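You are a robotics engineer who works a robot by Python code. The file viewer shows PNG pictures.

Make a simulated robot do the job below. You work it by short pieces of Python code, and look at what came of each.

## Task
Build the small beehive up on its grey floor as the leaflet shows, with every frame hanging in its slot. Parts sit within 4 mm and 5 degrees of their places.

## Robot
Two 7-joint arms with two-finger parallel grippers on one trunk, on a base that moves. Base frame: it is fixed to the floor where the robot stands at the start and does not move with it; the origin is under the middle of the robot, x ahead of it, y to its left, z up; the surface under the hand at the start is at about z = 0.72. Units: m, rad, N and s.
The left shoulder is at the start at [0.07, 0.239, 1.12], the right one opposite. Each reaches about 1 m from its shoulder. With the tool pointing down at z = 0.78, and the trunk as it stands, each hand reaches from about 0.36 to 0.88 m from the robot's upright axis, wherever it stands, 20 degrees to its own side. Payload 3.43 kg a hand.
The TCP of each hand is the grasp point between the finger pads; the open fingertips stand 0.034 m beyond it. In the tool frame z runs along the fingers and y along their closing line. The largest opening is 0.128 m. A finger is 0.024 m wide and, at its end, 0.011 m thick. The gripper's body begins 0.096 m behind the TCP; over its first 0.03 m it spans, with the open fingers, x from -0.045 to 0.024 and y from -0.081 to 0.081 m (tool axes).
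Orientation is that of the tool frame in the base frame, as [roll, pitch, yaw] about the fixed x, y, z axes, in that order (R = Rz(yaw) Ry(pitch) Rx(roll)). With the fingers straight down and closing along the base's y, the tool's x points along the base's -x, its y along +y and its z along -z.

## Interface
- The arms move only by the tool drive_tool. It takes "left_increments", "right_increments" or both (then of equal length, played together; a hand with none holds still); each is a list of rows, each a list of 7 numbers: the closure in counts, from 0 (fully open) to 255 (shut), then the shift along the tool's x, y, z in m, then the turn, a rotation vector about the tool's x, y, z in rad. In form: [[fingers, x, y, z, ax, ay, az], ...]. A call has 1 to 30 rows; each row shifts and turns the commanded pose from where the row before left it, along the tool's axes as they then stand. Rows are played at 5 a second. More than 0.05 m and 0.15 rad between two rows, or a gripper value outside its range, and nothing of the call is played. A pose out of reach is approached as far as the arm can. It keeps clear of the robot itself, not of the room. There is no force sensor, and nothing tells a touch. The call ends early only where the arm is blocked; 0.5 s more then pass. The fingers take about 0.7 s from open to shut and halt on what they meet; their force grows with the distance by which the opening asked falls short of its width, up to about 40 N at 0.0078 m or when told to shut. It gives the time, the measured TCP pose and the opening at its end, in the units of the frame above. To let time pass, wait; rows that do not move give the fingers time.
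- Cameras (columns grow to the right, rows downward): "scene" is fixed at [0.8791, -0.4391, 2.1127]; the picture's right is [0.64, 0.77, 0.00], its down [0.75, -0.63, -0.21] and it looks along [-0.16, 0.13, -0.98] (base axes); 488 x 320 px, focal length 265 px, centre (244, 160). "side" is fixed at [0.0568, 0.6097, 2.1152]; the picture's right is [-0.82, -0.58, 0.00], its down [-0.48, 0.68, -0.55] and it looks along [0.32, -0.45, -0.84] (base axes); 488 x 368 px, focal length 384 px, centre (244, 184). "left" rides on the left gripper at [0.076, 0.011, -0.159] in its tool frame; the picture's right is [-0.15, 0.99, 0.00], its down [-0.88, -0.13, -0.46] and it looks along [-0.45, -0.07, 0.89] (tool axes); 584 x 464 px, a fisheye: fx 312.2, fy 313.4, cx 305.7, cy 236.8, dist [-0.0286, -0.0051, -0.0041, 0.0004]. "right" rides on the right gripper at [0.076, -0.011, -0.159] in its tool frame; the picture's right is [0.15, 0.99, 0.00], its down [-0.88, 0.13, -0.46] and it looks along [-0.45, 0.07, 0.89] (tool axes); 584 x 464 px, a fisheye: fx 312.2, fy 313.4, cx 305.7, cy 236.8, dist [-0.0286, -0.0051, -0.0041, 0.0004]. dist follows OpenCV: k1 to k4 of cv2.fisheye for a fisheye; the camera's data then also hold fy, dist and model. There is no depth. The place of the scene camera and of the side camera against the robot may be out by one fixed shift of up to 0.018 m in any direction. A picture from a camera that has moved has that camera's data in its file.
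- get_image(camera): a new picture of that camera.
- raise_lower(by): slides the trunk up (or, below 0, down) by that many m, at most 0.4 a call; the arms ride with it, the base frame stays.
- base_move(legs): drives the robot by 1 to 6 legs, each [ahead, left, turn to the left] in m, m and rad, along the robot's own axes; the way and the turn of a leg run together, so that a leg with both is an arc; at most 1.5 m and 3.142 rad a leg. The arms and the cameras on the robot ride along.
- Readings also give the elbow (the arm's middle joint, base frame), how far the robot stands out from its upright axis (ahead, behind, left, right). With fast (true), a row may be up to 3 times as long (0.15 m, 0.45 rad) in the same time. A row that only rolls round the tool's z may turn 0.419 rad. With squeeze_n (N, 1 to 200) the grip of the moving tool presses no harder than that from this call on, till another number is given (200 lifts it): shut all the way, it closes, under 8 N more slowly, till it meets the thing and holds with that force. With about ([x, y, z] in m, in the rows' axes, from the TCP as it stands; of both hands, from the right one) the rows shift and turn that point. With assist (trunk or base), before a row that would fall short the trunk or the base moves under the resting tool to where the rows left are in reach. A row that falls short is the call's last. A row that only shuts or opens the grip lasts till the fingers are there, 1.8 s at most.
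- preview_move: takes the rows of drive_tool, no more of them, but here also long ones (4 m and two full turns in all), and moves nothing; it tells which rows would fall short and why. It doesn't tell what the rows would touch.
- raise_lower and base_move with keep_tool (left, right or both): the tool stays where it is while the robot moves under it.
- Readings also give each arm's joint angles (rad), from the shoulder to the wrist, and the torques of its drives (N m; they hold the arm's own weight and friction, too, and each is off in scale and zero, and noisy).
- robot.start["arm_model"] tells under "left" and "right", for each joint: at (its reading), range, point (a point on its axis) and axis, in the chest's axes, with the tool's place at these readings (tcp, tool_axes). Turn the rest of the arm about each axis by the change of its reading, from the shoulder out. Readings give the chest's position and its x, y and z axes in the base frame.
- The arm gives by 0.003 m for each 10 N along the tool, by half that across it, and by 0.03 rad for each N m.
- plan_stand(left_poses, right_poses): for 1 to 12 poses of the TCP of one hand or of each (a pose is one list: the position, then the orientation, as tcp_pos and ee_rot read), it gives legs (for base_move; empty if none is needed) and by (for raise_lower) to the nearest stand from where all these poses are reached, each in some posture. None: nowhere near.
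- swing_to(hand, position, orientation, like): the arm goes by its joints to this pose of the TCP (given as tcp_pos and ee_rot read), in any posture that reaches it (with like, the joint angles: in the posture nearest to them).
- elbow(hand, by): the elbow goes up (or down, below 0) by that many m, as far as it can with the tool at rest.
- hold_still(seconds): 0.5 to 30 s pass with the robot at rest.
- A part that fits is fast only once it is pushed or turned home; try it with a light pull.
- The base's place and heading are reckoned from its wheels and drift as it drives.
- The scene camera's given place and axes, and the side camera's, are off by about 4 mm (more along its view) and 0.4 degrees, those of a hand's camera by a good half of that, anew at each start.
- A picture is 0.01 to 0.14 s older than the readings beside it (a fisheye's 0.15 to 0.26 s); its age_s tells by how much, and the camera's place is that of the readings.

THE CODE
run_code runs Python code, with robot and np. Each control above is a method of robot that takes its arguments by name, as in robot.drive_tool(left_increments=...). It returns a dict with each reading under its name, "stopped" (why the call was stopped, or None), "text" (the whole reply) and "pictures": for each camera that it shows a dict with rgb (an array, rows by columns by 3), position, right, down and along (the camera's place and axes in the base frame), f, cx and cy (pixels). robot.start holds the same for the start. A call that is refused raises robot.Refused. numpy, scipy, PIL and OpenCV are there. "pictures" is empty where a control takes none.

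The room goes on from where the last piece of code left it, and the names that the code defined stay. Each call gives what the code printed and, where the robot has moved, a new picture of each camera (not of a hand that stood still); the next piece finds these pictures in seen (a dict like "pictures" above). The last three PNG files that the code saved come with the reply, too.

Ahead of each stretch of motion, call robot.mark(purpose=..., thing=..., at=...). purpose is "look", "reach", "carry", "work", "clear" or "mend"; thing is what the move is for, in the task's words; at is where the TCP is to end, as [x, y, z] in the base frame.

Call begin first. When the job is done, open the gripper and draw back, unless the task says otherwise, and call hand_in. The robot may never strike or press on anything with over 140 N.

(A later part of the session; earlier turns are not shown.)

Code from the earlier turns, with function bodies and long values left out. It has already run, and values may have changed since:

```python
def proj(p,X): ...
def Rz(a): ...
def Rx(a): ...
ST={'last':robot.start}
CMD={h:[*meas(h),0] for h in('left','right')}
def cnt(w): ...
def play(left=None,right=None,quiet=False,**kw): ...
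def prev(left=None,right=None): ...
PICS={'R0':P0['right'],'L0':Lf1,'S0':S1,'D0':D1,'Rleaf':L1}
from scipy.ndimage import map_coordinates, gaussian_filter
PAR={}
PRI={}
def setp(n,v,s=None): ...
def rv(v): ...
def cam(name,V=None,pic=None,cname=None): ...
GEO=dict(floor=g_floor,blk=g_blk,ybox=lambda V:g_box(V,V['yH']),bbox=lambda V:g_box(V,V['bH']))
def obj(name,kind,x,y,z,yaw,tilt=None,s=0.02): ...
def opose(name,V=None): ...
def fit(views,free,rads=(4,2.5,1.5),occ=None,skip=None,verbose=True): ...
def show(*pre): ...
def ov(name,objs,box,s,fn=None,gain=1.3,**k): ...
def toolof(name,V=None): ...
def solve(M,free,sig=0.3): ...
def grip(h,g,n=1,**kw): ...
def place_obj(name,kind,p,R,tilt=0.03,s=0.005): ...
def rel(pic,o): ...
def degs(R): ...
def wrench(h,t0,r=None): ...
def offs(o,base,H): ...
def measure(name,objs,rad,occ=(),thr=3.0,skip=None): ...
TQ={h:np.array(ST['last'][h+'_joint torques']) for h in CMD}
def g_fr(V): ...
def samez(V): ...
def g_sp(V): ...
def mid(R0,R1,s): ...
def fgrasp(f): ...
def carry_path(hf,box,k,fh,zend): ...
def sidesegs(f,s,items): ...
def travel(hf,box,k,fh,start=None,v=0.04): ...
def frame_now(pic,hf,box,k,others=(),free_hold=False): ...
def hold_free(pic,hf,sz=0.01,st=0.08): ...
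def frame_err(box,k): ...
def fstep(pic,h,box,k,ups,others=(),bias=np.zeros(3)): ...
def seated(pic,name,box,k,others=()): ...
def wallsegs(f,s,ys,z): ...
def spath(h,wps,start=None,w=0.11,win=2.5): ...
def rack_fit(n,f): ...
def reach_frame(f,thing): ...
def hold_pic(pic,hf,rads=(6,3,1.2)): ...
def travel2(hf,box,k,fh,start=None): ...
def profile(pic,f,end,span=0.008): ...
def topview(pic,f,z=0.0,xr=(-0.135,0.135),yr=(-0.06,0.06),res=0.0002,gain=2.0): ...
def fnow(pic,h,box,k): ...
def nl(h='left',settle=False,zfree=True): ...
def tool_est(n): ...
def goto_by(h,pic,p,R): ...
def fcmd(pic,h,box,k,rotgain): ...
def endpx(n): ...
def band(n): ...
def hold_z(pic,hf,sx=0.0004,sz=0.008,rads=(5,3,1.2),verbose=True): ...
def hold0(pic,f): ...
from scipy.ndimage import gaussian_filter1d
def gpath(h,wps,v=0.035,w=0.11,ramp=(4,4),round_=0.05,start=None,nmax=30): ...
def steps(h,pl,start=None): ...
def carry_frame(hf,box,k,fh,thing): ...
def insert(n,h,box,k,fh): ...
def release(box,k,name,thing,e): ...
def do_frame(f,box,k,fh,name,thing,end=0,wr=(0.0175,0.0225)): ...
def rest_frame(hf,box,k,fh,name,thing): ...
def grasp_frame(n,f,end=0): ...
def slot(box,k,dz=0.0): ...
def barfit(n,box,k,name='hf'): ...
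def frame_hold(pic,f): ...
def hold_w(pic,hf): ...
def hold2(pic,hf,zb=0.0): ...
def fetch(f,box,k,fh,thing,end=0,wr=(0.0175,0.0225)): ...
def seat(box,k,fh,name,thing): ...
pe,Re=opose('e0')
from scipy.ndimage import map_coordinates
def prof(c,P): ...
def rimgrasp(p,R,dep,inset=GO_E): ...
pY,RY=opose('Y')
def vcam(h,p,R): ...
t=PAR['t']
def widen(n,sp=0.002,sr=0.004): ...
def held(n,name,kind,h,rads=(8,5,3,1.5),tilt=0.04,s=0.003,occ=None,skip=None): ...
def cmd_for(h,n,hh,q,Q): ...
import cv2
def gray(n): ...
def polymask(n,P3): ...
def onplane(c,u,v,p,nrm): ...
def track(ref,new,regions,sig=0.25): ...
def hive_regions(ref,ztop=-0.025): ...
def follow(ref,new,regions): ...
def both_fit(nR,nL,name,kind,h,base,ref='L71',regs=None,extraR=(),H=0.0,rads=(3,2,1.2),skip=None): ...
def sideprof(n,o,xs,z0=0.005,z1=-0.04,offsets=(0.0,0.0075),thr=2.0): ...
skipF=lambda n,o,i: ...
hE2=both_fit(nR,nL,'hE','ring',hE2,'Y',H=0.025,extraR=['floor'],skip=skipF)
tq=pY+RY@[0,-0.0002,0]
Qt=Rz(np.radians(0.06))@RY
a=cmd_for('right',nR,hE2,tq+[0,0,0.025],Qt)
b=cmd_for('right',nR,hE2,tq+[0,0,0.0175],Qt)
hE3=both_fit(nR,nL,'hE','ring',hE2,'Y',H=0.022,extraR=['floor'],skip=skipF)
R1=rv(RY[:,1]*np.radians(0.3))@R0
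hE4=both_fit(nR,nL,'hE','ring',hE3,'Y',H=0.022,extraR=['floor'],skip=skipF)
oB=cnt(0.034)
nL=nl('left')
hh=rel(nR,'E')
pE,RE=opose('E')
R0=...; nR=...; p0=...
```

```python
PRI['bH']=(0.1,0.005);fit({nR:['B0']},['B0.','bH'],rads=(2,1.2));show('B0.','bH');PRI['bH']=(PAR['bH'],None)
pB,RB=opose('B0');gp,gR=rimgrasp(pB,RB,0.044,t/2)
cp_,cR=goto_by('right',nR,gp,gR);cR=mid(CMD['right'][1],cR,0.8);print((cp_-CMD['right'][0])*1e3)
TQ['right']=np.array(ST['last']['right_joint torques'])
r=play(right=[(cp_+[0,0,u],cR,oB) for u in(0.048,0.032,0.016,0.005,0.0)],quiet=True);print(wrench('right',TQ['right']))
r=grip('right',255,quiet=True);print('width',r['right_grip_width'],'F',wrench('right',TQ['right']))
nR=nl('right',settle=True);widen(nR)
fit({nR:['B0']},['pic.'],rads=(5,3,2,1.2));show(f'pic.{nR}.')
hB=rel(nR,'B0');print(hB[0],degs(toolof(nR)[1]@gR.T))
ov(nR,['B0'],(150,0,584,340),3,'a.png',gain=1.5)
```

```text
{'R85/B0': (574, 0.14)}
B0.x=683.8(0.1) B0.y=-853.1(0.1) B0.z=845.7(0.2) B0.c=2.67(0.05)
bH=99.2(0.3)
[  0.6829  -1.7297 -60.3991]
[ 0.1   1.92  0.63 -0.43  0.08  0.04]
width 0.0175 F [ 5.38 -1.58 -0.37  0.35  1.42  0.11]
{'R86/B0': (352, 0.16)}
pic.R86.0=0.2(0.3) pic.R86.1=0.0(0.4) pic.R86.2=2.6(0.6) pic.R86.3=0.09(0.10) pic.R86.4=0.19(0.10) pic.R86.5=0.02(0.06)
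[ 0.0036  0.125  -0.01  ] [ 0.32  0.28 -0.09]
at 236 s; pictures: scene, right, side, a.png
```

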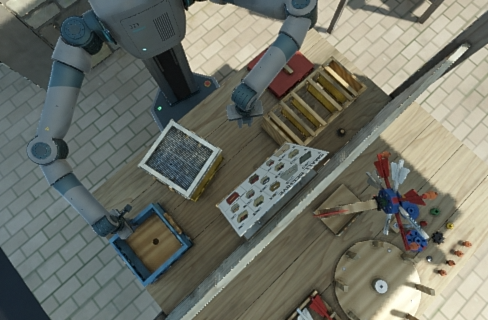

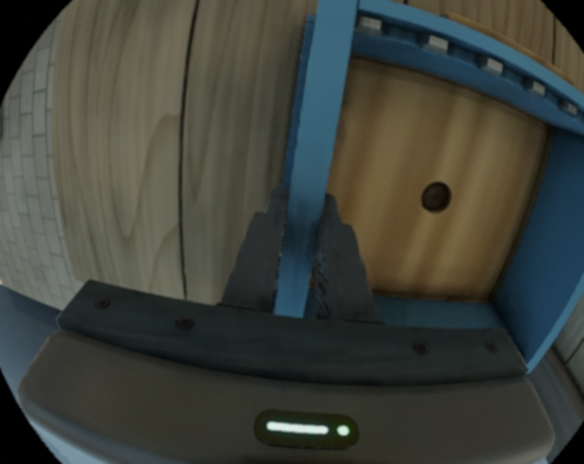

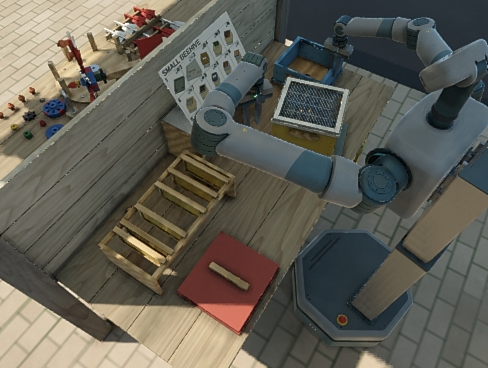

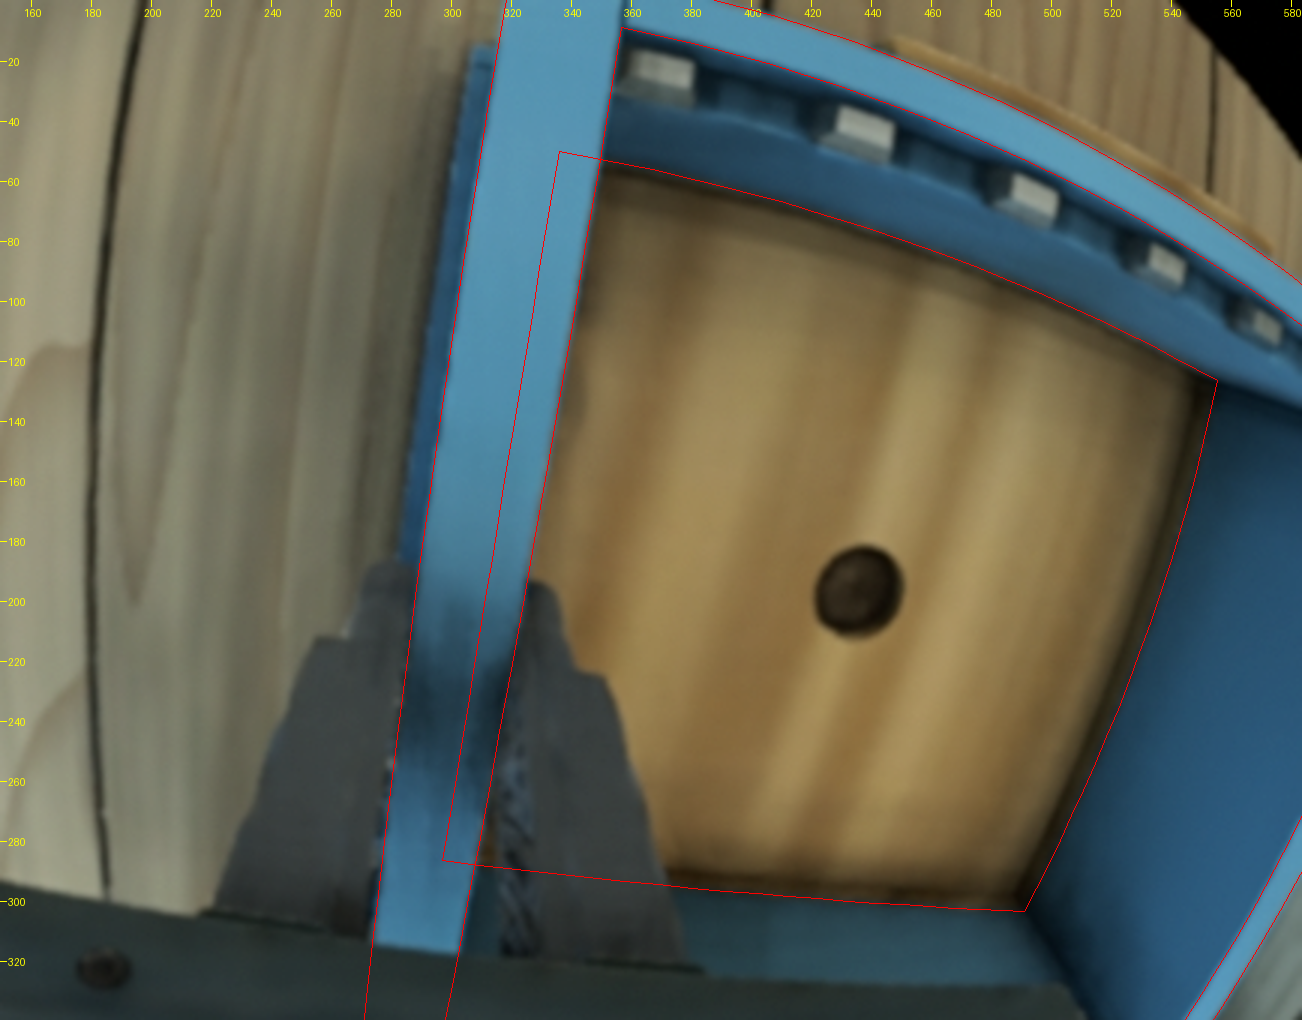

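```python
p0,R0,_=CMD['right'];R1=rv(-RB[:,1]*np.radians(1.5))@R0
pE,RE=opose('E');bH=PAR['bH']
robot.mark(purpose='carry',thing='blue box',at=rimgrasp(pE+[0,0,bH],RE,0.044,t/2)[0].tolist())
TQ['right']=np.array(ST['last']['right_joint torques'])
r=play(right=gpath('right',[(p0+[0,0,0.006],R1,255),(p0+[0,0,0.035],R1,255)],v=0.009,w=0.012,ramp=(2,3),round_=0.005),quiet=True)
print('width',r['right_grip_width'],wrench('right',TQ['right']))
nR=nl('right',settle=True);hB1=held(nR,'hB','bbox',hB)
ov(nR,['hB'],(150,0,584,340),3,'a.png',gain=1.3)
```

```text
width 0.0176 [ 0.32 -0.82 -9.74  0.5   1.    0.02]
{'R87/hB': (366, 0.15)}
R87 in hand [  3.5 125.   -9.4] turned [-0.01 -0.1  -0.18] world [ 0.6817 -0.8513  0.8816] [-0.13 -1.61  0.  ] 2.45
at 239 s; pictures: scene, right, side, a.png
```

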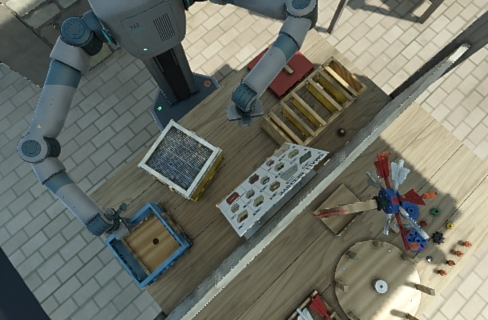

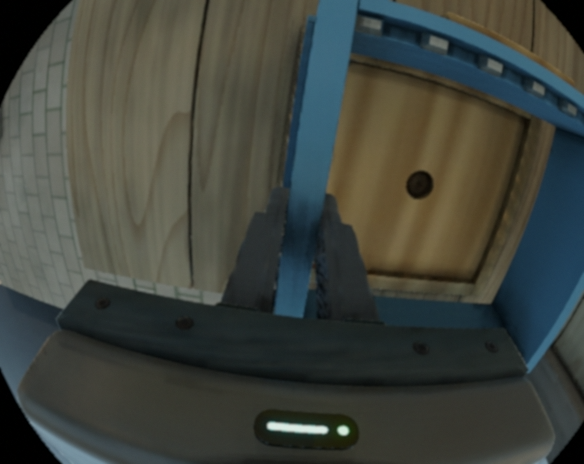

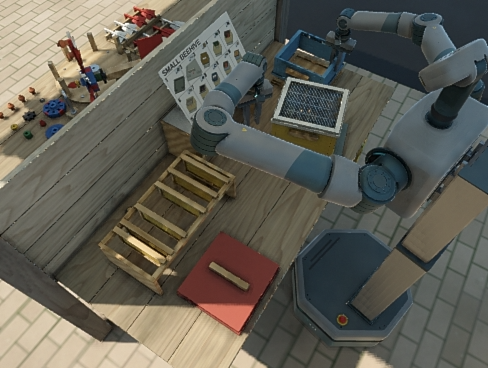

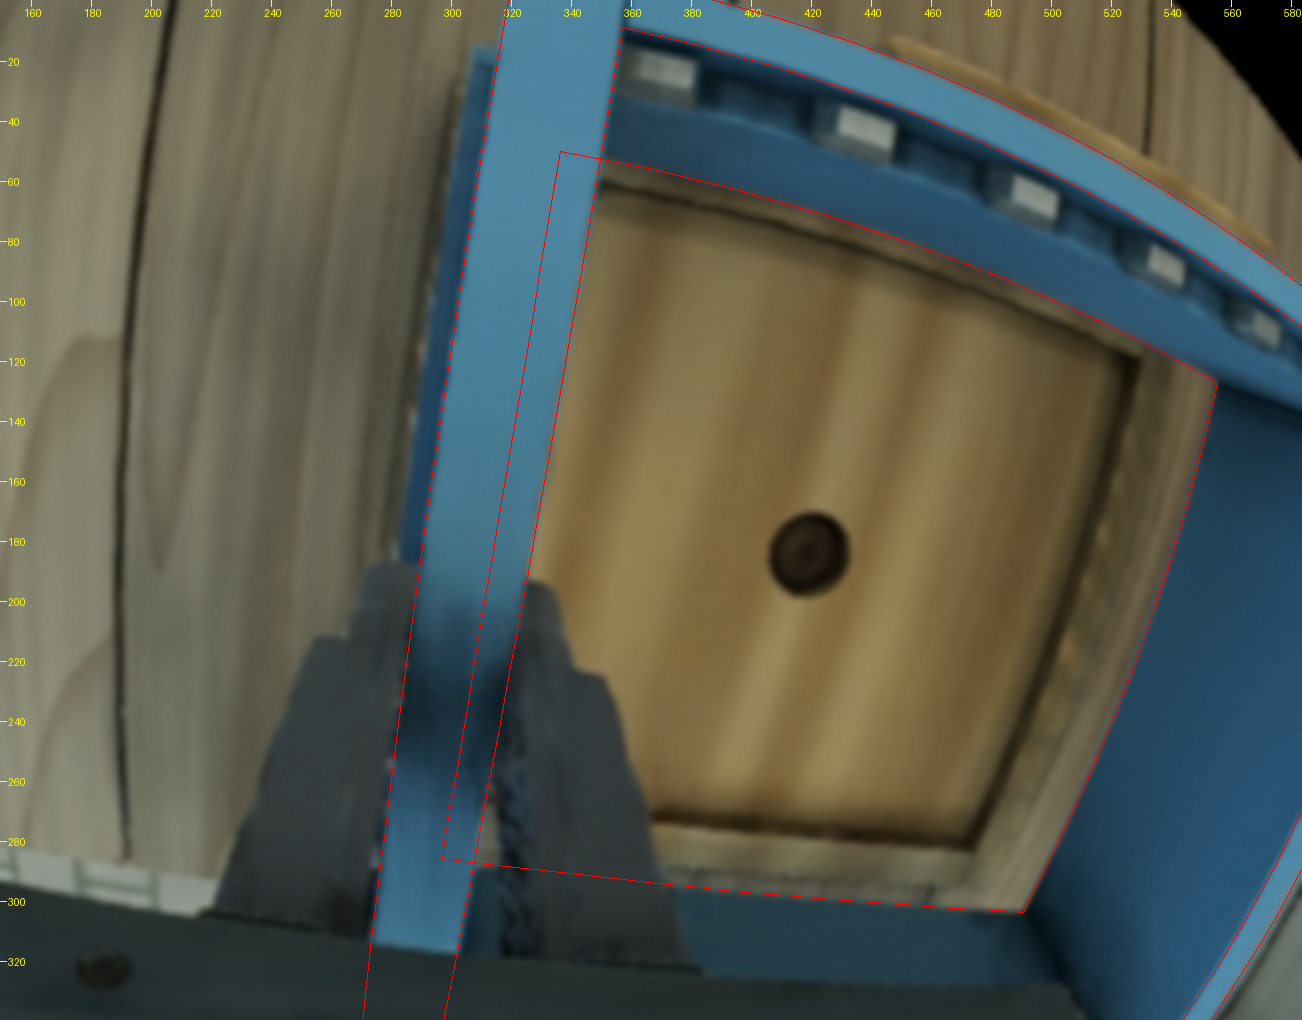

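```python
def pm(pts):
    m=np.zeros((464,584),np.uint8);cv2.fillPoly(m,[np.array(pts,np.int32)],255);return m
widen(nR,0.004,0.03)
track('R86',nR,[(pm([[100,20],[280,10],[265,170],[215,270],[90,260]]),np.array([0,0,0.72]),np.array([0,0,1.])),(pm([[360,80],[520,140],[470,275],[385,270]]),np.array([0,0,0.735]),np.array([0,0,1.]))])
hB1=held(nR,'hB','bbox',hB1,rads=(2,1.2))
p0,R0,_=CMD['right']
cp_,cR=cmd_for('right',nR,hB1,pE+[0,0,bH+0.007+0.018],RE);print(degs(cR@(Rz(np.radians(15.2))@R0).T))
w=[(np.r_[p0[:2]+[-0.005,0.005],cp_[2]+0.016],Rz(np.radians(-15.2))@cR,255),(cp_+[0,0,0.012],cR,255),(cp_,cR,255)]
pl=gpath('right',w,v=0.024,ramp=(5,6),round_=0.05);print(steps('right',pl));print(np.array([x[0] for x in pl]).round(3).tolist())
r=prev(right=pl)
```

```text
track 71 rms px 0.22 [ 0.7 -0.3  4.3 -1.   1.9  2.6]
{'R87/hB': (357, 0.14)}
R87 in hand [  3.5 125.   -9.3] turned [-0.   -0.   -0.01] world [ 0.6823 -0.8514  0.8856] [-0.18 -1.5  -0.  ] 2.59
[-0.24  1.63 -0.05]
(30, np.float64(0.0239), np.float64(0.017))
[[0.56, -0.862, 0.869], [0.56, -0.861, 0.875], [0.56, -0.861, 0.886], [0.559, -0.861, 0.905], [0.559, -0.86, 0.928], [0.558, -0.86, 0.952], [0.558, -0.859, 0.976], [0.557, -0.858, 1.0], [0.556, -0.858, 1.024], [0.555, -0.856, 1.047], [0.552, -0.851, 1.064], [0.544, -0.837, 1.072], [0.533, -0.817, 1.073], [0.521, -0.796, 1.073], [0.509, -0.776, 1.073], [0.497, -0.755, 1.072], [0.485, -0.734, 1.072], [0.473, -0.714, 1.072], [0.461, -0.693, 1.072], [0.449, -0.672, 1.071], [0.437, -0.652, 1.071], [0.425, -0.631, 1.071], [0.413, -0.61, 1.071], [0.401, -0.59, 1.07], [0.39, -0.57, 1.07], [0.38, -0.552, 1.07], [0.373, -0.54, 1.068], [0.372, -0.538, 1.062], [0.372, -0.538, 1.058], [0.372, -0.538, 1.058]]
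every row is in reach
at 239 s; pictures: scene, side
```

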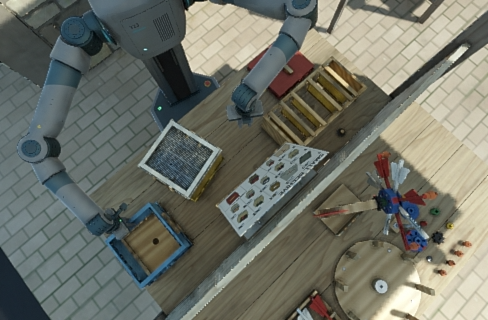

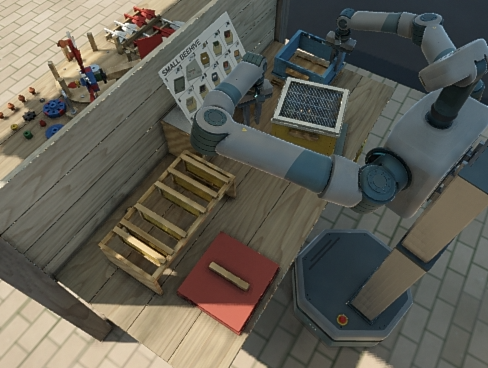

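```python
r=play(right=pl,quiet=True);print('width',r['right_grip_width'],r['stopped'])
nR=nl('right',settle=True);nL=nl('left');hB2=held(nR,'hB','bbox',hB1)
ov(nR,['hB','E'],(200,0,584,340),3,'a.png',gain=1.3);ov(nL,['hB','E'],(0,60,300,400),3.2,'b.png',gain=1.3)
```

```text
width 0.0176 None
{'R88/hB': (354, 0.19)}
R88 in hand [  3.2 125.2  -9.7] turned [0.23 0.28 0.1 ] world [ 0.4889 -0.4946  1.0695] [ 0.41  0.12 -0.  ] 17.6
at 246 s; pictures: scene, right, side, a.png, b.png
```

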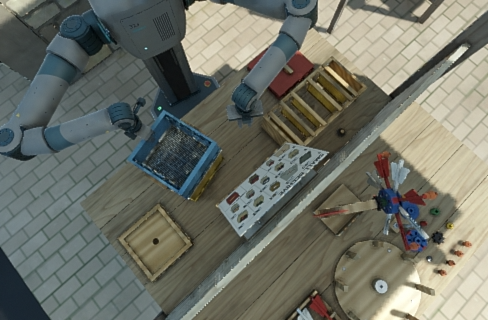

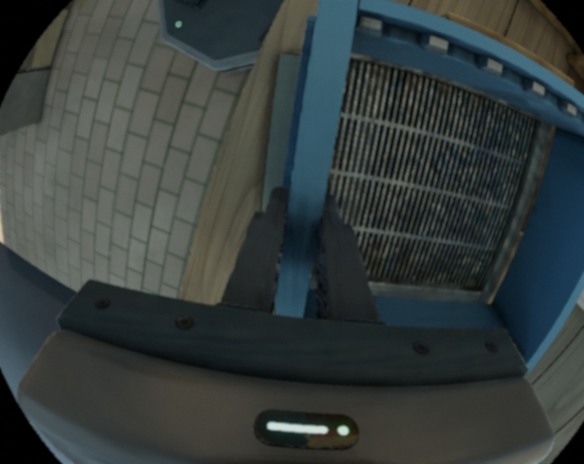

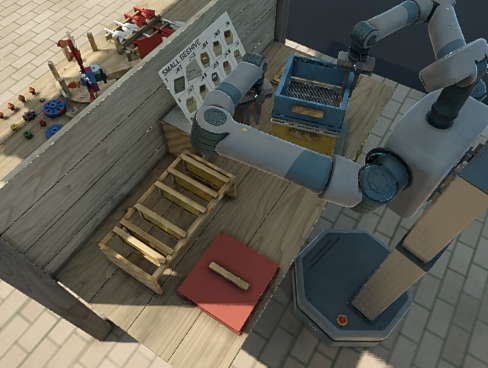

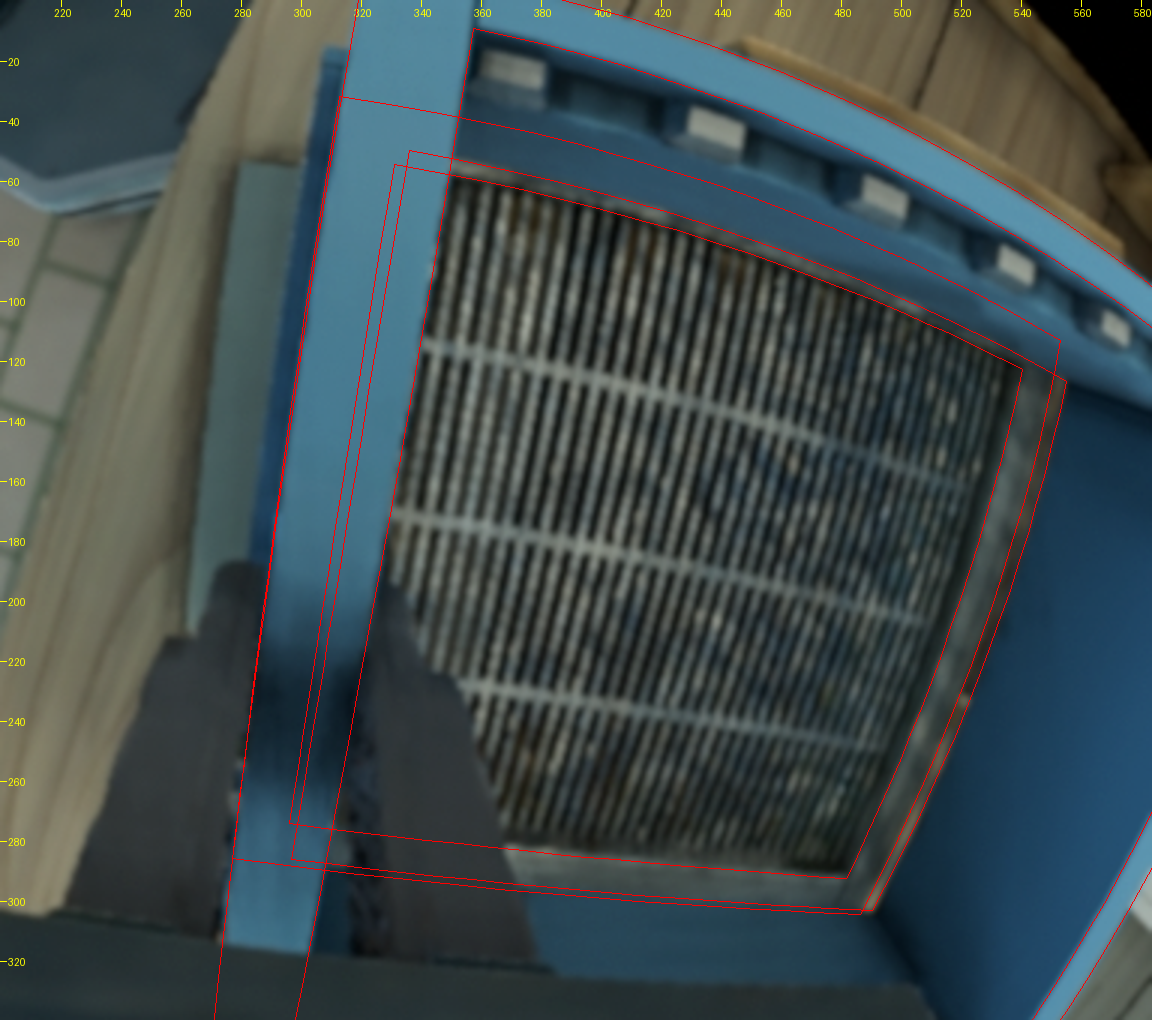

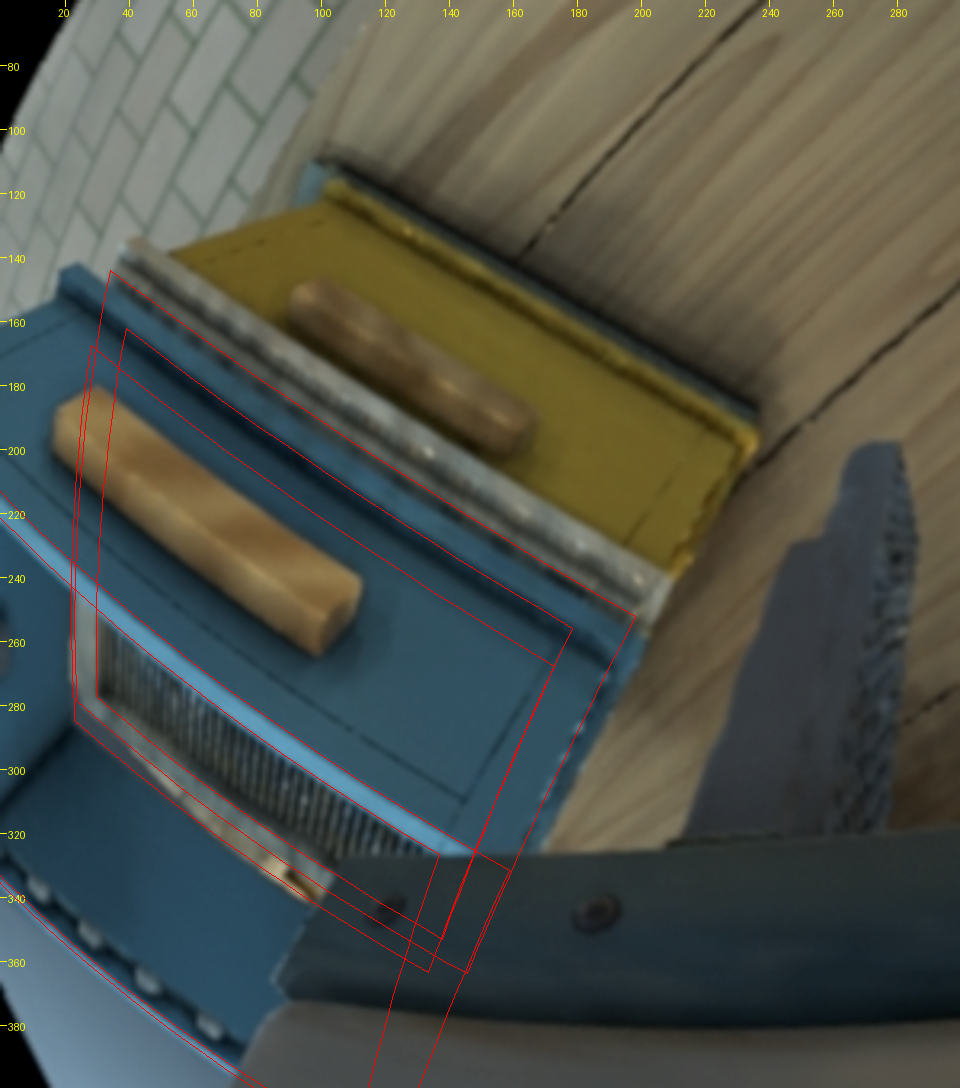

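```python
skipB=lambda n,o,i:(o=='floor' and i not in(9,14)) or (o=='E' and i<4) or (o=='hB' and i>=8 and n[0]=='L')
REGL=hive_regions('L71',-0.035)
hB2=both_fit(nR,nL,'hB','bbox',hB2,'E',H=bH+0.007,extraR=['floor','E'],skip=skipB)
def lower_to(h,n,hh,base,H,gap,dxy=(0,0),gain=0.8):
    pb,Rb=opose(base);q,Q=toolof(n)[0]+toolof(n)[1]@hh[0],toolof(n)[1]@hh[1]
    Qn=mid(Q,Rb,gain);return cmd_for(h,n,hh,pb+Rb@[dxy[0],dxy[1],gap]+H*Qn[:,2],Qn)
cp_,cR=lower_to('right',nR,hB2,'E',bH+0.007,0.0045)
print((cp_-CMD['right'][0])*1e3,degs(cR@CMD['right'][1].T))
r=play(right=gpath('right',[(cp_,cR,255)],v=0.006,ramp=(2,2)),quiet=True)
nR=nl('right',settle=True);nL=nl('left')
hB2=both_fit(nR,nL,'hB','bbox',hB2,'E',H=bH+0.007,extraR=['floor','E'],skip=skipB)
ov(nR,['hB','E'],(260,20,584,340),4,'a.png',gain=1.8);ov(nL,['hB','E'],(0,100,260,400),3.5,'b.png',gain=1.3)
```

```text
track 47 rms px 0.22 [ 1.4  0.4  1.2  2.2  2.4 -2.7]
{'R88/hB': (353, 0.18), 'R88/floor': (56, 0.09), 'R88/E': (169, 0.19), 'L89/hB': (100, 0.09)}
pic.R88.0=-0.4(0.9) pic.R88.1=-0.1(0.7) pic.R88.2=0.4(0.3) pic.R88.3=-0.19(0.09) pic.R88.4=-0.08(0.11) pic.R88.5=-0.02(0.09)
hB.x=488.9(0.6) hB.y=-495.3(0.2) hB.z=1070.5(0.3) hB.a=0.28(0.07) hB.b=0.22(0.13) hB.c=17.63(0.11)
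hB top [  1.3  -0.1 123.6] bottom [ 1.1  0.3 17.3] rot [ 0.19  0.09 -0.11]
[ -1.1641  -0.5452 -13.0025] [-0.13 -0.12  0.09]
track 46 rms px 0.48 [ 1.7  0.2  1.6  2.9  2.3 -2.6]
{'R90/hB': (330, 0.17), 'R90/floor': (57, 0.1), 'R90/E': (78, 0.24), 'L91/hB': (121, 0.07)}
pic.R90.0=0.6(1.4) pic.R90.1=-3.0(0.9) pic.R90.2=-2.0(0.3) pic.R90.3=0.27(0.11) pic.R90.4=0.00(0.16) pic.R90.5=0.12(0.11)
hB.x=488.6(0.9) hB.y=-497.9(0.4) hB.z=1054.5(0.5) hB.a=0.80(0.08) hB.b=0.27(0.15) hB.c=17.73(0.13)
hB top [  0.3  -2.5 107.7] bottom [-0.  -1.1  1.4] rot [ 0.72  0.14 -0.01]
at 248 s; pictures: scene, right, side, a.png, b.png
```

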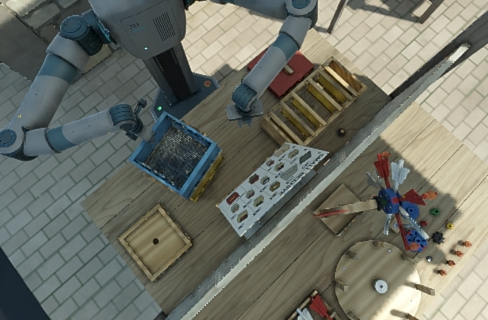

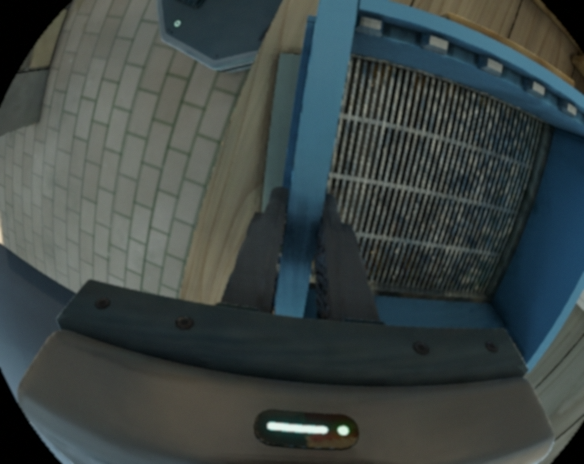

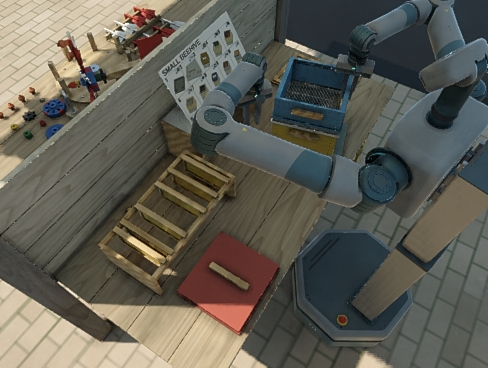

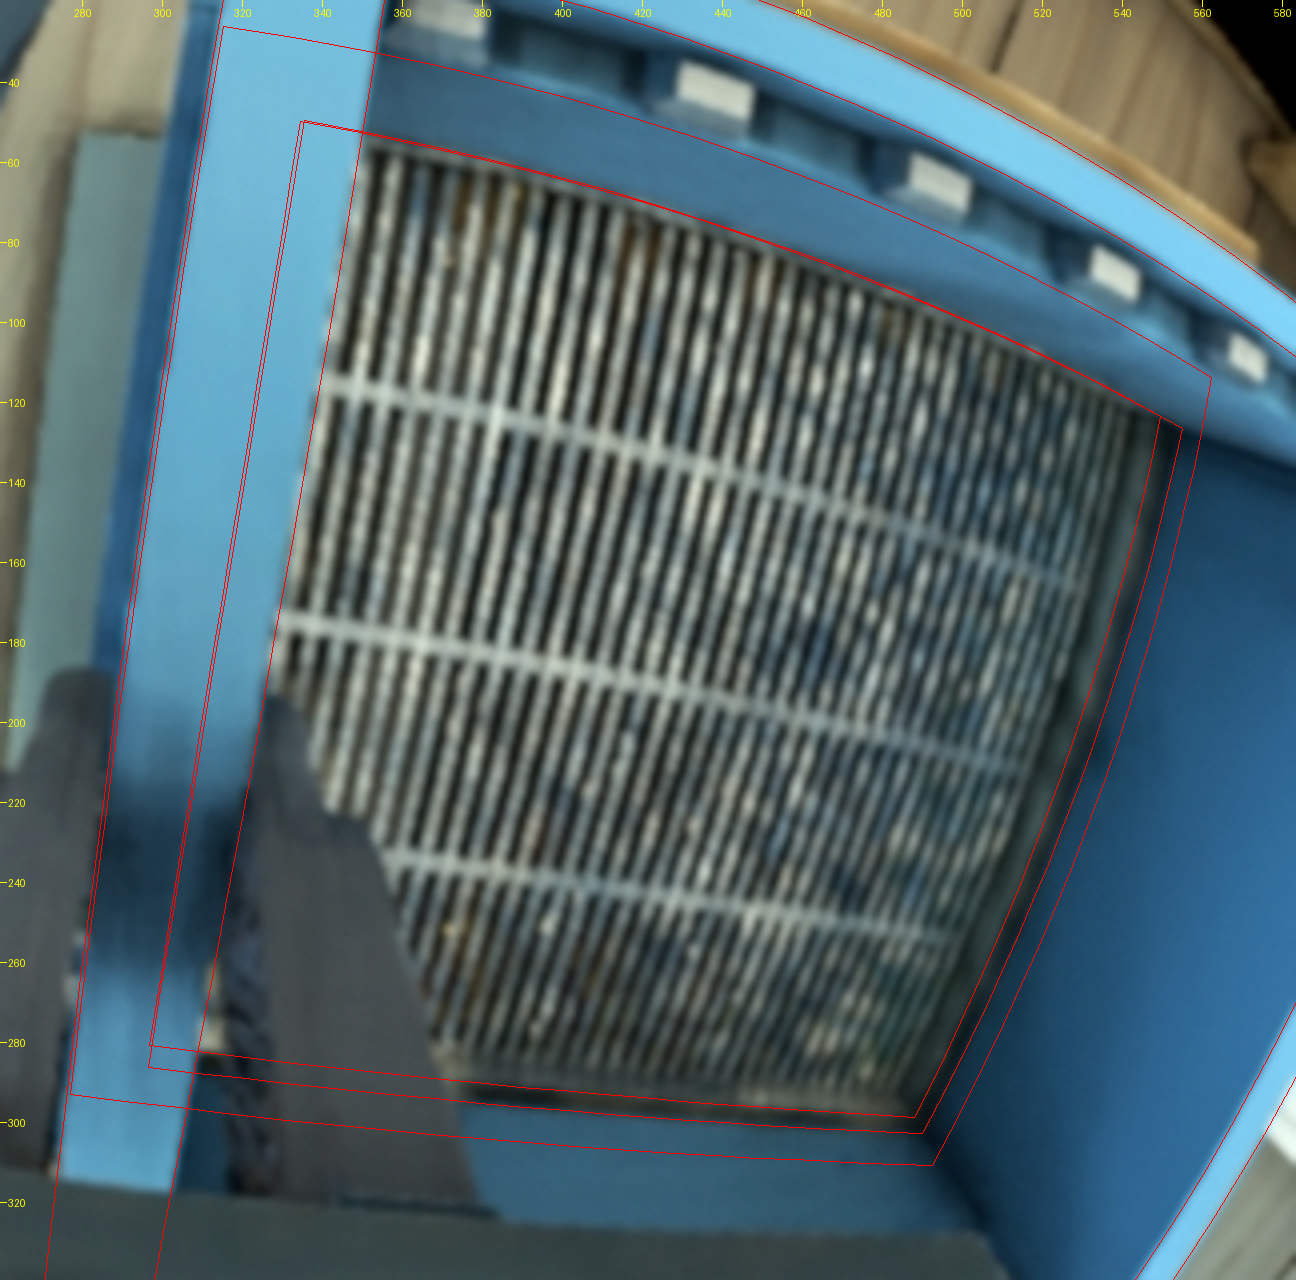

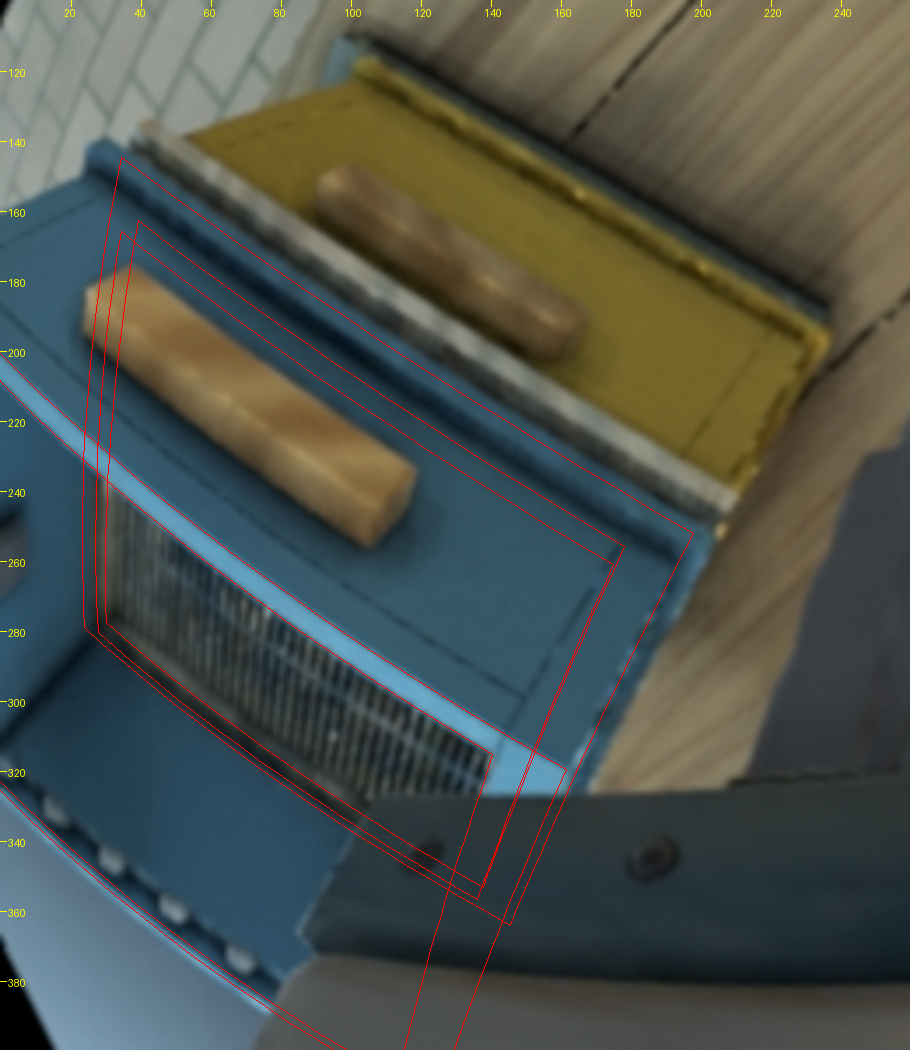

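```python
from scipy.optimize import minimize
def lg(n):
    g=np.log(PICS[n]['rgb'].astype(float).sum(2)+24);return g-gaussian_filter(g,4)
LG={}
def rectm(n,o,z,xs,ys,V=None):
    if n not in LG: LG[n]=lg(n)
    p,R=opose(o);X,Y=np.meshgrid(xs,ys);P=p+np.stack([X,Y,np.full_like(X,z)],-1)@R.T
    uv=proj(cam(n,V),P.reshape(-1,3));return map_coordinates(LG[n],[uv[:,1],uv[:,0]],order=1).reshape(X.shape)
def bars(n,o,z,x0,x1):
    ys=np.arange(-0.075,0.075,0.0002);a=rectm(n,o,z,np.linspace(x0,x1,60),ys).mean(1);a=gaussian_filter1d(a,4);out=[]
    for c in(-0.054,0,0.054):
        m=np.abs(ys-c)<0.008;out.append(ys[m][a[m].argmax()])
    return np.array(out)
def phase(n,o,z,x0,x1,per,yr=(0.006,0.046)):
    xs=np.arange(x0,x1,0.0003);a=rectm(n,o,z,xs,np.linspace(*yr,30)).mean(0);w=np.hanning(len(xs));c=((a-a.mean())*w*np.exp(2j*np.pi*xs/per)).sum()/w.sum()
    return np.angle(c)/(2*np.pi)*per,abs(c)
for n,o in(('R70','e0'),('R72','e0'),('R83','E')):
    ps=np.arange(0.005,0.007,0.00001);am=[phase(n,o,-0.012,-0.085,0.06,p)[1] for p in ps];per=ps[int(np.argmax(am))]
    print(n,'period',round(per*1e3,3),[(bars(n,o,-0.012,x,x+0.04)*1e3).round(1).tolist() for x in(-0.07,-0.02,0.03)])
for z in(-0.012,-0.0135):
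  for n,o in(('R70','e0'),('R72','e0'),('R83','E'),('R88','E'),('R90','E')):
    print(z,n,[round(phase(n,o,z,x,x+0.04,per)[0]*1e3,1) for x in(-0.09,-0.05,-0.02,0.02,0.05)],[(bars(n,o,z,x,x+0.04)*1e3).round(1).tolist() for x in(-0.06,0.03)])
```

```text
R70 period 6.28 [[-53.6, 0.4, 54.2], [-53.2, 0.4, 54.4], [-53.6, 0.2, 54.6]]
R72 period 6.28 [[-53.4, 0.4, 54.2], [-53.6, 0.2, 53.8], [-53.8, 0.4, 53.8]]
R83 period 6.27 [[-53.4, 0.4, 54.4], [-53.6, 0.4, 54.4], [-53.8, 0.4, 54.2]]
-0.012 R70 [np.float64(1.2), np.float64(1.3), np.float64(1.4), np.float64(1.3), np.float64(1.3)] [[-53.6, 0.4, 54.2], [-53.6, 0.2, 54.6]]
-0.012 R72 [np.float64(1.4), np.float64(1.6), np.float64(1.6), np.float64(1.7), np.float64(1.7)] [[-53.4, 0.6, 54.2], [-53.8, 0.4, 53.8]]
-0.012 R83 [np.float64(1.2), np.float64(1.2), np.float64(1.2), np.float64(1.3), np.float64(1.3)] [[-53.4, 0.4, 54.2], [-53.8, 0.4, 54.2]]
-0.012 R88 [np.float64(0.6), np.float64(0.8), np.float64(1.0), np.float64(1.2), np.float64(1.4)] [[-53.4, 0.8, 55.0], [-53.4, 0.8, 55.0]]
-0.012 R90 [np.float64(-0.1), np.float64(-0.2), np.float64(-0.3), np.float64(-0.5), np.float64(-0.5)] [[-53.2, 0.2, 53.6], [-53.4, 0.4, 54.0]]
-0.0135 R70 [np.float64(1.6), np.float64(2.0), np.float64(2.3), np.float64(2.5), np.float64(2.7)] [[-54.4, -0.2, 54.2], [-54.4, -0.2, 54.4]]
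-0.0135 R72 [np.float64(1.9), np.float64(2.4), np.float64(2.6), np.float64(3.0), np.float64(-3.0)] [[-54.4, 0.0, 54.0], [-54.8, -0.2, 53.6]]
-0.0135 R83 [np.float64(1.6), np.float64(1.9), np.float64(2.1), np.float64(2.4), np.float64(2.7)] [[-54.2, -0.2, 54.0], [-54.6, -0.2, 54.2]]
-0.0135 R88 [np.float64(1.0), np.float64(1.3), np.float64(1.7), np.float64(2.1), np.float64(2.4)] [[-54.2, 0.4, 54.8], [-54.0, 0.4, 55.0]]
-0.0135 R90 [np.float64(0.3), np.float64(0.3), np.float64(0.4), np.float64(0.4), np.float64(0.6)] [[-54.0, -0.2, 53.6], [-54.2, -0.2, 53.8]]
at 248 s; pictures: none, as the robot has not moved
```

```python
PER=0.00627;PH0=0.0013;WX=[PH0+k*PER for k in(-13,-8,-3,2,7,11)];BY=[-0.0536,0.0004,0.0543];ZM=-0.012
GEO['mesh']=lambda V:([((-0.1,y,ZM),(0.1,y,ZM)) for y in BY]+[((x,-0.1,ZM),(x,0.1,ZM)) for x in WX],[])
def mesh_meas(n,o='Em'):
    c=cam(n);p,R=opose(o);M=[]
    def ent(i,ts,P,d):
        uv=proj(c,P);dd=proj(c,P+1e-3*d)-uv;dd/=np.linalg.norm(dd,axis=1)[:,None];M.append((n,o,i,np.array(ts),uv,np.c_[-dd[:,1],dd[:,0]]))
    xs=[-0.055,-0.02,0.015,0.05];B=np.array([bars(n,o,ZM,x-0.017,x+0.017) for x in xs])
    for j in range(3): ent(j,[(x+0.1)/0.2 for x in xs],np.array([p+R@[x,B[i,j],ZM] for i,x in enumerate(xs)]),R[:,0])
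    for i,x in enumerate(WX):
        ys=[0.08,0.027]+([-0.027,-0.075] if x>-0.045 else []);P=[]
        for y in ys:
            ph=phase(n,o,ZM,x-0.018,x+0.018,PER,(y-0.016,y+0.016))[0];dx=(ph-PH0+PER/2)%PER-PER/2;P.append(p+R@[x+dx,y,ZM])
        ent(3+i,[(y+0.1)/0.2 for y in ys],np.array(P),R[:,1])
    return M
place_obj('Em','mesh',*opose('E'),0.001,0.001)
def blue_fit(nR,nL,h):
    follow('L71',nL,REGL)
    for i in range(6): setp(f'pic.{nR}.{i}',0,0.003 if i<3 else 0.005)
    for it in range(3): o=solve(mesh_meas(nR)+measure(nR,['floor'],2,occ=['hB','Y'],skip=skipF),['pic.'])
    show(f'pic.{nR}.');print(o)
    p,R=toolof(nR);place_obj('hB','bbox',p+R@h[0],R@h[1],0.02,0.003)
    fit({nR:['hB']},['hB.'],rads=(2,1.2),verbose=False);offs('hB','E',bH+0.007)
    keep={k:PRI[k] for k in PRI if k.startswith(f'pic.{nL}.')}
    for k in keep: PRI[k]=(PAR[k],None)
    for it in range(2): o=solve(mesh_meas(nR)+measure(nR,['floor'],2,occ=['hB','Y'],skip=skipF)+measure(nR,['hB'],1.5)+measure(nL,['hB'],2,skip=skipB),['pic.','hB.'])
    PRI.update(keep);print(o);offs('hB','E',bH+0.007);return rel(nR,'hB')
blue_fit('R88','L89',hB2);hB3=blue_fit('R90','L91',hB2);print(hB3[0]*1e3,degs(hB1[1].T@hB3[1]))
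```

```text
track 47 rms px 0.22 [ 1.4  0.4  1.2  2.2  2.4 -2.7]
pic.R88.0=1.8(0.6) pic.R88.1=-1.0(0.9) pic.R88.2=0.1(0.4) pic.R88.3=-0.10(0.13) pic.R88.4=0.16(0.09) pic.R88.5=0.01(0.11)
{'R88/Em': (32, 0.04), 'R88/floor': (55, 0.1)}
hB top [  2.5  -1.  122.3] bottom [ 2.2 -0.5 16.1] rot [ 0.3   0.18 -0.14]
{'R88/Em': (32, 0.04), 'R88/floor': (56, 0.09), 'R88/hB': (354, 0.19), 'L89/hB': (100, 0.06)}
hB top [  2.5  -1.1 122.5] bottom [ 2.1 -0.5 16.3] rot [ 0.36  0.21 -0.12]
track 46 rms px 0.48 [ 1.7  0.2  1.6  2.9  2.3 -2.6]
pic.R90.0=1.7(0.6) pic.R90.1=-0.4(0.8) pic.R90.2=-0.3(0.3) pic.R90.3=-0.07(0.13) pic.R90.4=0.10(0.09) pic.R90.5=0.08(0.10)
{'R90/Em': (32, 0.02), 'R90/floor': (57, 0.08)}
hB top [  1.6  -0.8 108.7] bottom [ 1.3 -0.4  2.5] rot [ 0.2   0.16 -0.07]
{'R90/Em': (32, 0.07), 'R90/floor': (57, 0.09), 'R90/hB': (343, 0.16), 'L91/hB': (120, 0.06)}
hB top [  1.4  -1.2 109.3] bottom [ 1.  -0.4  3.1] rot [ 0.43  0.2  -0.07]
[  3.1109 125.0905  -9.7756] [0.26 0.33 0.09]
at 248 s; pictures: none, as the robot has not moved
```

```python
nR='R90'
a=lower_to('right',nR,hB3,'E',bH+0.007,0.003,gain=0.6);b=lower_to('right',nR,hB3,'E',bH+0.007,-0.004,gain=0.6)
print((a[0]-CMD['right'][0])*1e3,degs(a[1]@CMD['right'][1].T))
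TQ['right']=np.array(ST['last']['right_joint torques'])
r=play(right=[(a[0],a[1],255),(a[0]-[0,0,0.001],a[1],255),(0.5*(a[0]+b[0]),b[1],255),(b[0],b[1],255)],quiet=True)
nR=nl('right',settle=True);nL=nl('left');print(wrench('right',TQ['right']))
hB4=blue_fit(nR,nL,hB3);print((hB4[0]-hB3[0])*1e3,degs(hB3[1].T@hB4[1]))
ov(nL,[],(0,100,260,400),3.5,'b.png',gain=1.3)
```

```text
[-1.3541  0.3549 -0.342 ] [-0.21 -0.2   0.04]
[ 0.18 -1.27  0.9   0.42  0.03  0.06]
track 47 rms px 0.4 [ 1.6  0.1  2.   3.2  2.  -2.3]
pic.R92.0=0.5(0.5) pic.R92.1=-0.8(0.8) pic.R92.2=-0.6(0.3) pic.R92.3=-0.01(0.12) pic.R92.4=0.14(0.08) pic.R92.5=0.01(0.10)
{'R92/Em': (32, 0.04), 'R92/floor': (58, 0.09)}
hB top [ -0.7  -0.3 101.2] bottom [-1.  -1.5 -5. ] rot [-0.66  0.14  0.08]
{'R92/Em': (32, 0.14), 'R92/floor': (57, 0.13), 'R92/hB': (345, 0.22), 'L93/hB': (125, 0.14)}
hB top [ -1.5  -1.2 102.3] bottom [-1.6 -1.6 -3.9] rot [-0.22  0.05 -0.04]
[-0.0031 -0.1102 -0.3991] [-0.36  0.3  -0.05]
at 250 s; pictures: scene, right, side, b.png
```

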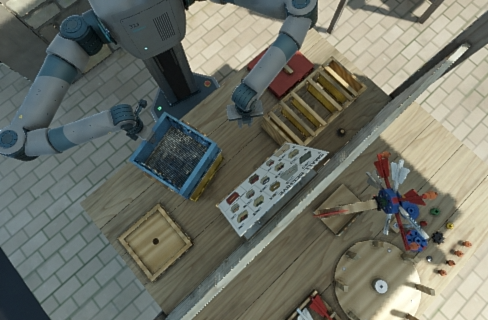

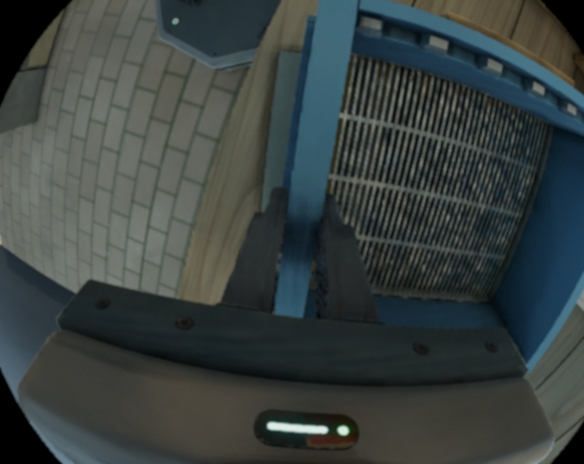

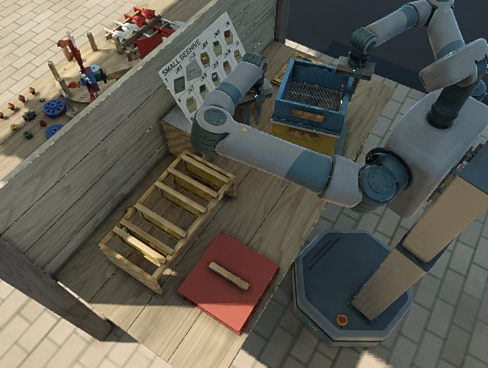

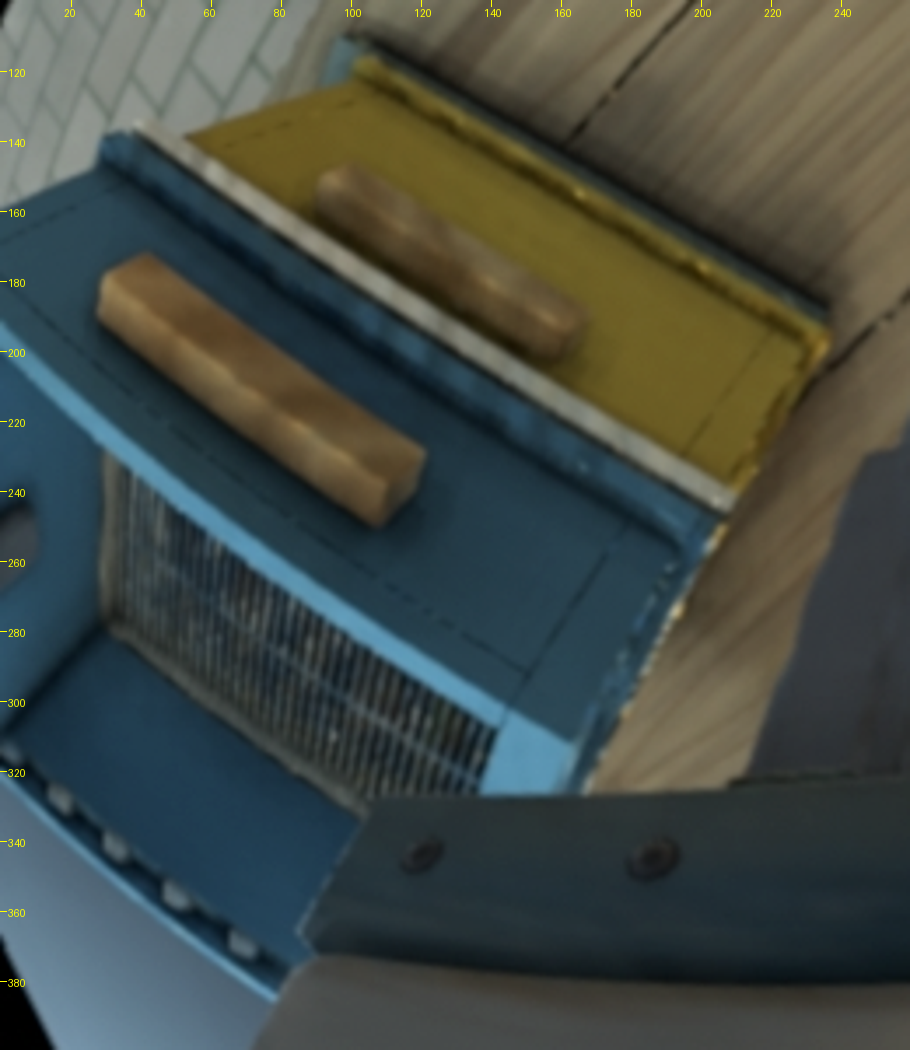

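```python
p0,R0,_=CMD['right'];sh=RE@[0.0007,0.0007,0]
r=play(right=[(p0+sh-[0,0,0.0025],R0,255),(p0+sh-[0,0,0.005],R0,255)],quiet=True)
nR=nl('right',settle=True);nL=nl('left');print(wrench('right',TQ['right']))
hB5=blue_fit(nR,nL,hB4);print((hB5[0]-hB3[0])*1e3,degs(hB3[1].T@hB5[1]))
ov(nL,[],(0,100,260,400),3.5,'b.png',gain=1.3)
```

```text
[-1.83  0.08  8.32  0.2  -0.13 -0.08]
track 46 rms px 0.3 [-0.4  0.3  1.7  2.8  1.3  1.4]
pic.R94.0=1.7(0.5) pic.R94.1=-0.1(0.8) pic.R94.2=-0.4(0.3) pic.R94.3=-0.06(0.12) pic.R94.4=0.14(0.08) pic.R94.5=0.03(0.10)
{'R94/Em': (32, 0.03), 'R94/floor': (57, 0.1)}
hB top [ 0.1  0.4 99.3] bottom [ 0.5 -0.7 -7. ] rot [-0.59 -0.21 -0.04]
{'R94/Em': (32, 0.08), 'R94/floor': (59, 0.11), 'R94/hB': (346, 0.2), 'L95/hB': (132, 0.07)}
hB top [ -0.2  -0.6 100. ] bottom [ 0.1 -0.6 -6.2] rot [ 0.03 -0.15  0.  ]
[ 0.0862 -0.0943  0.0231] [-0.24  0.05 -0.06]
at 251 s; pictures: scene, side, b.png
```

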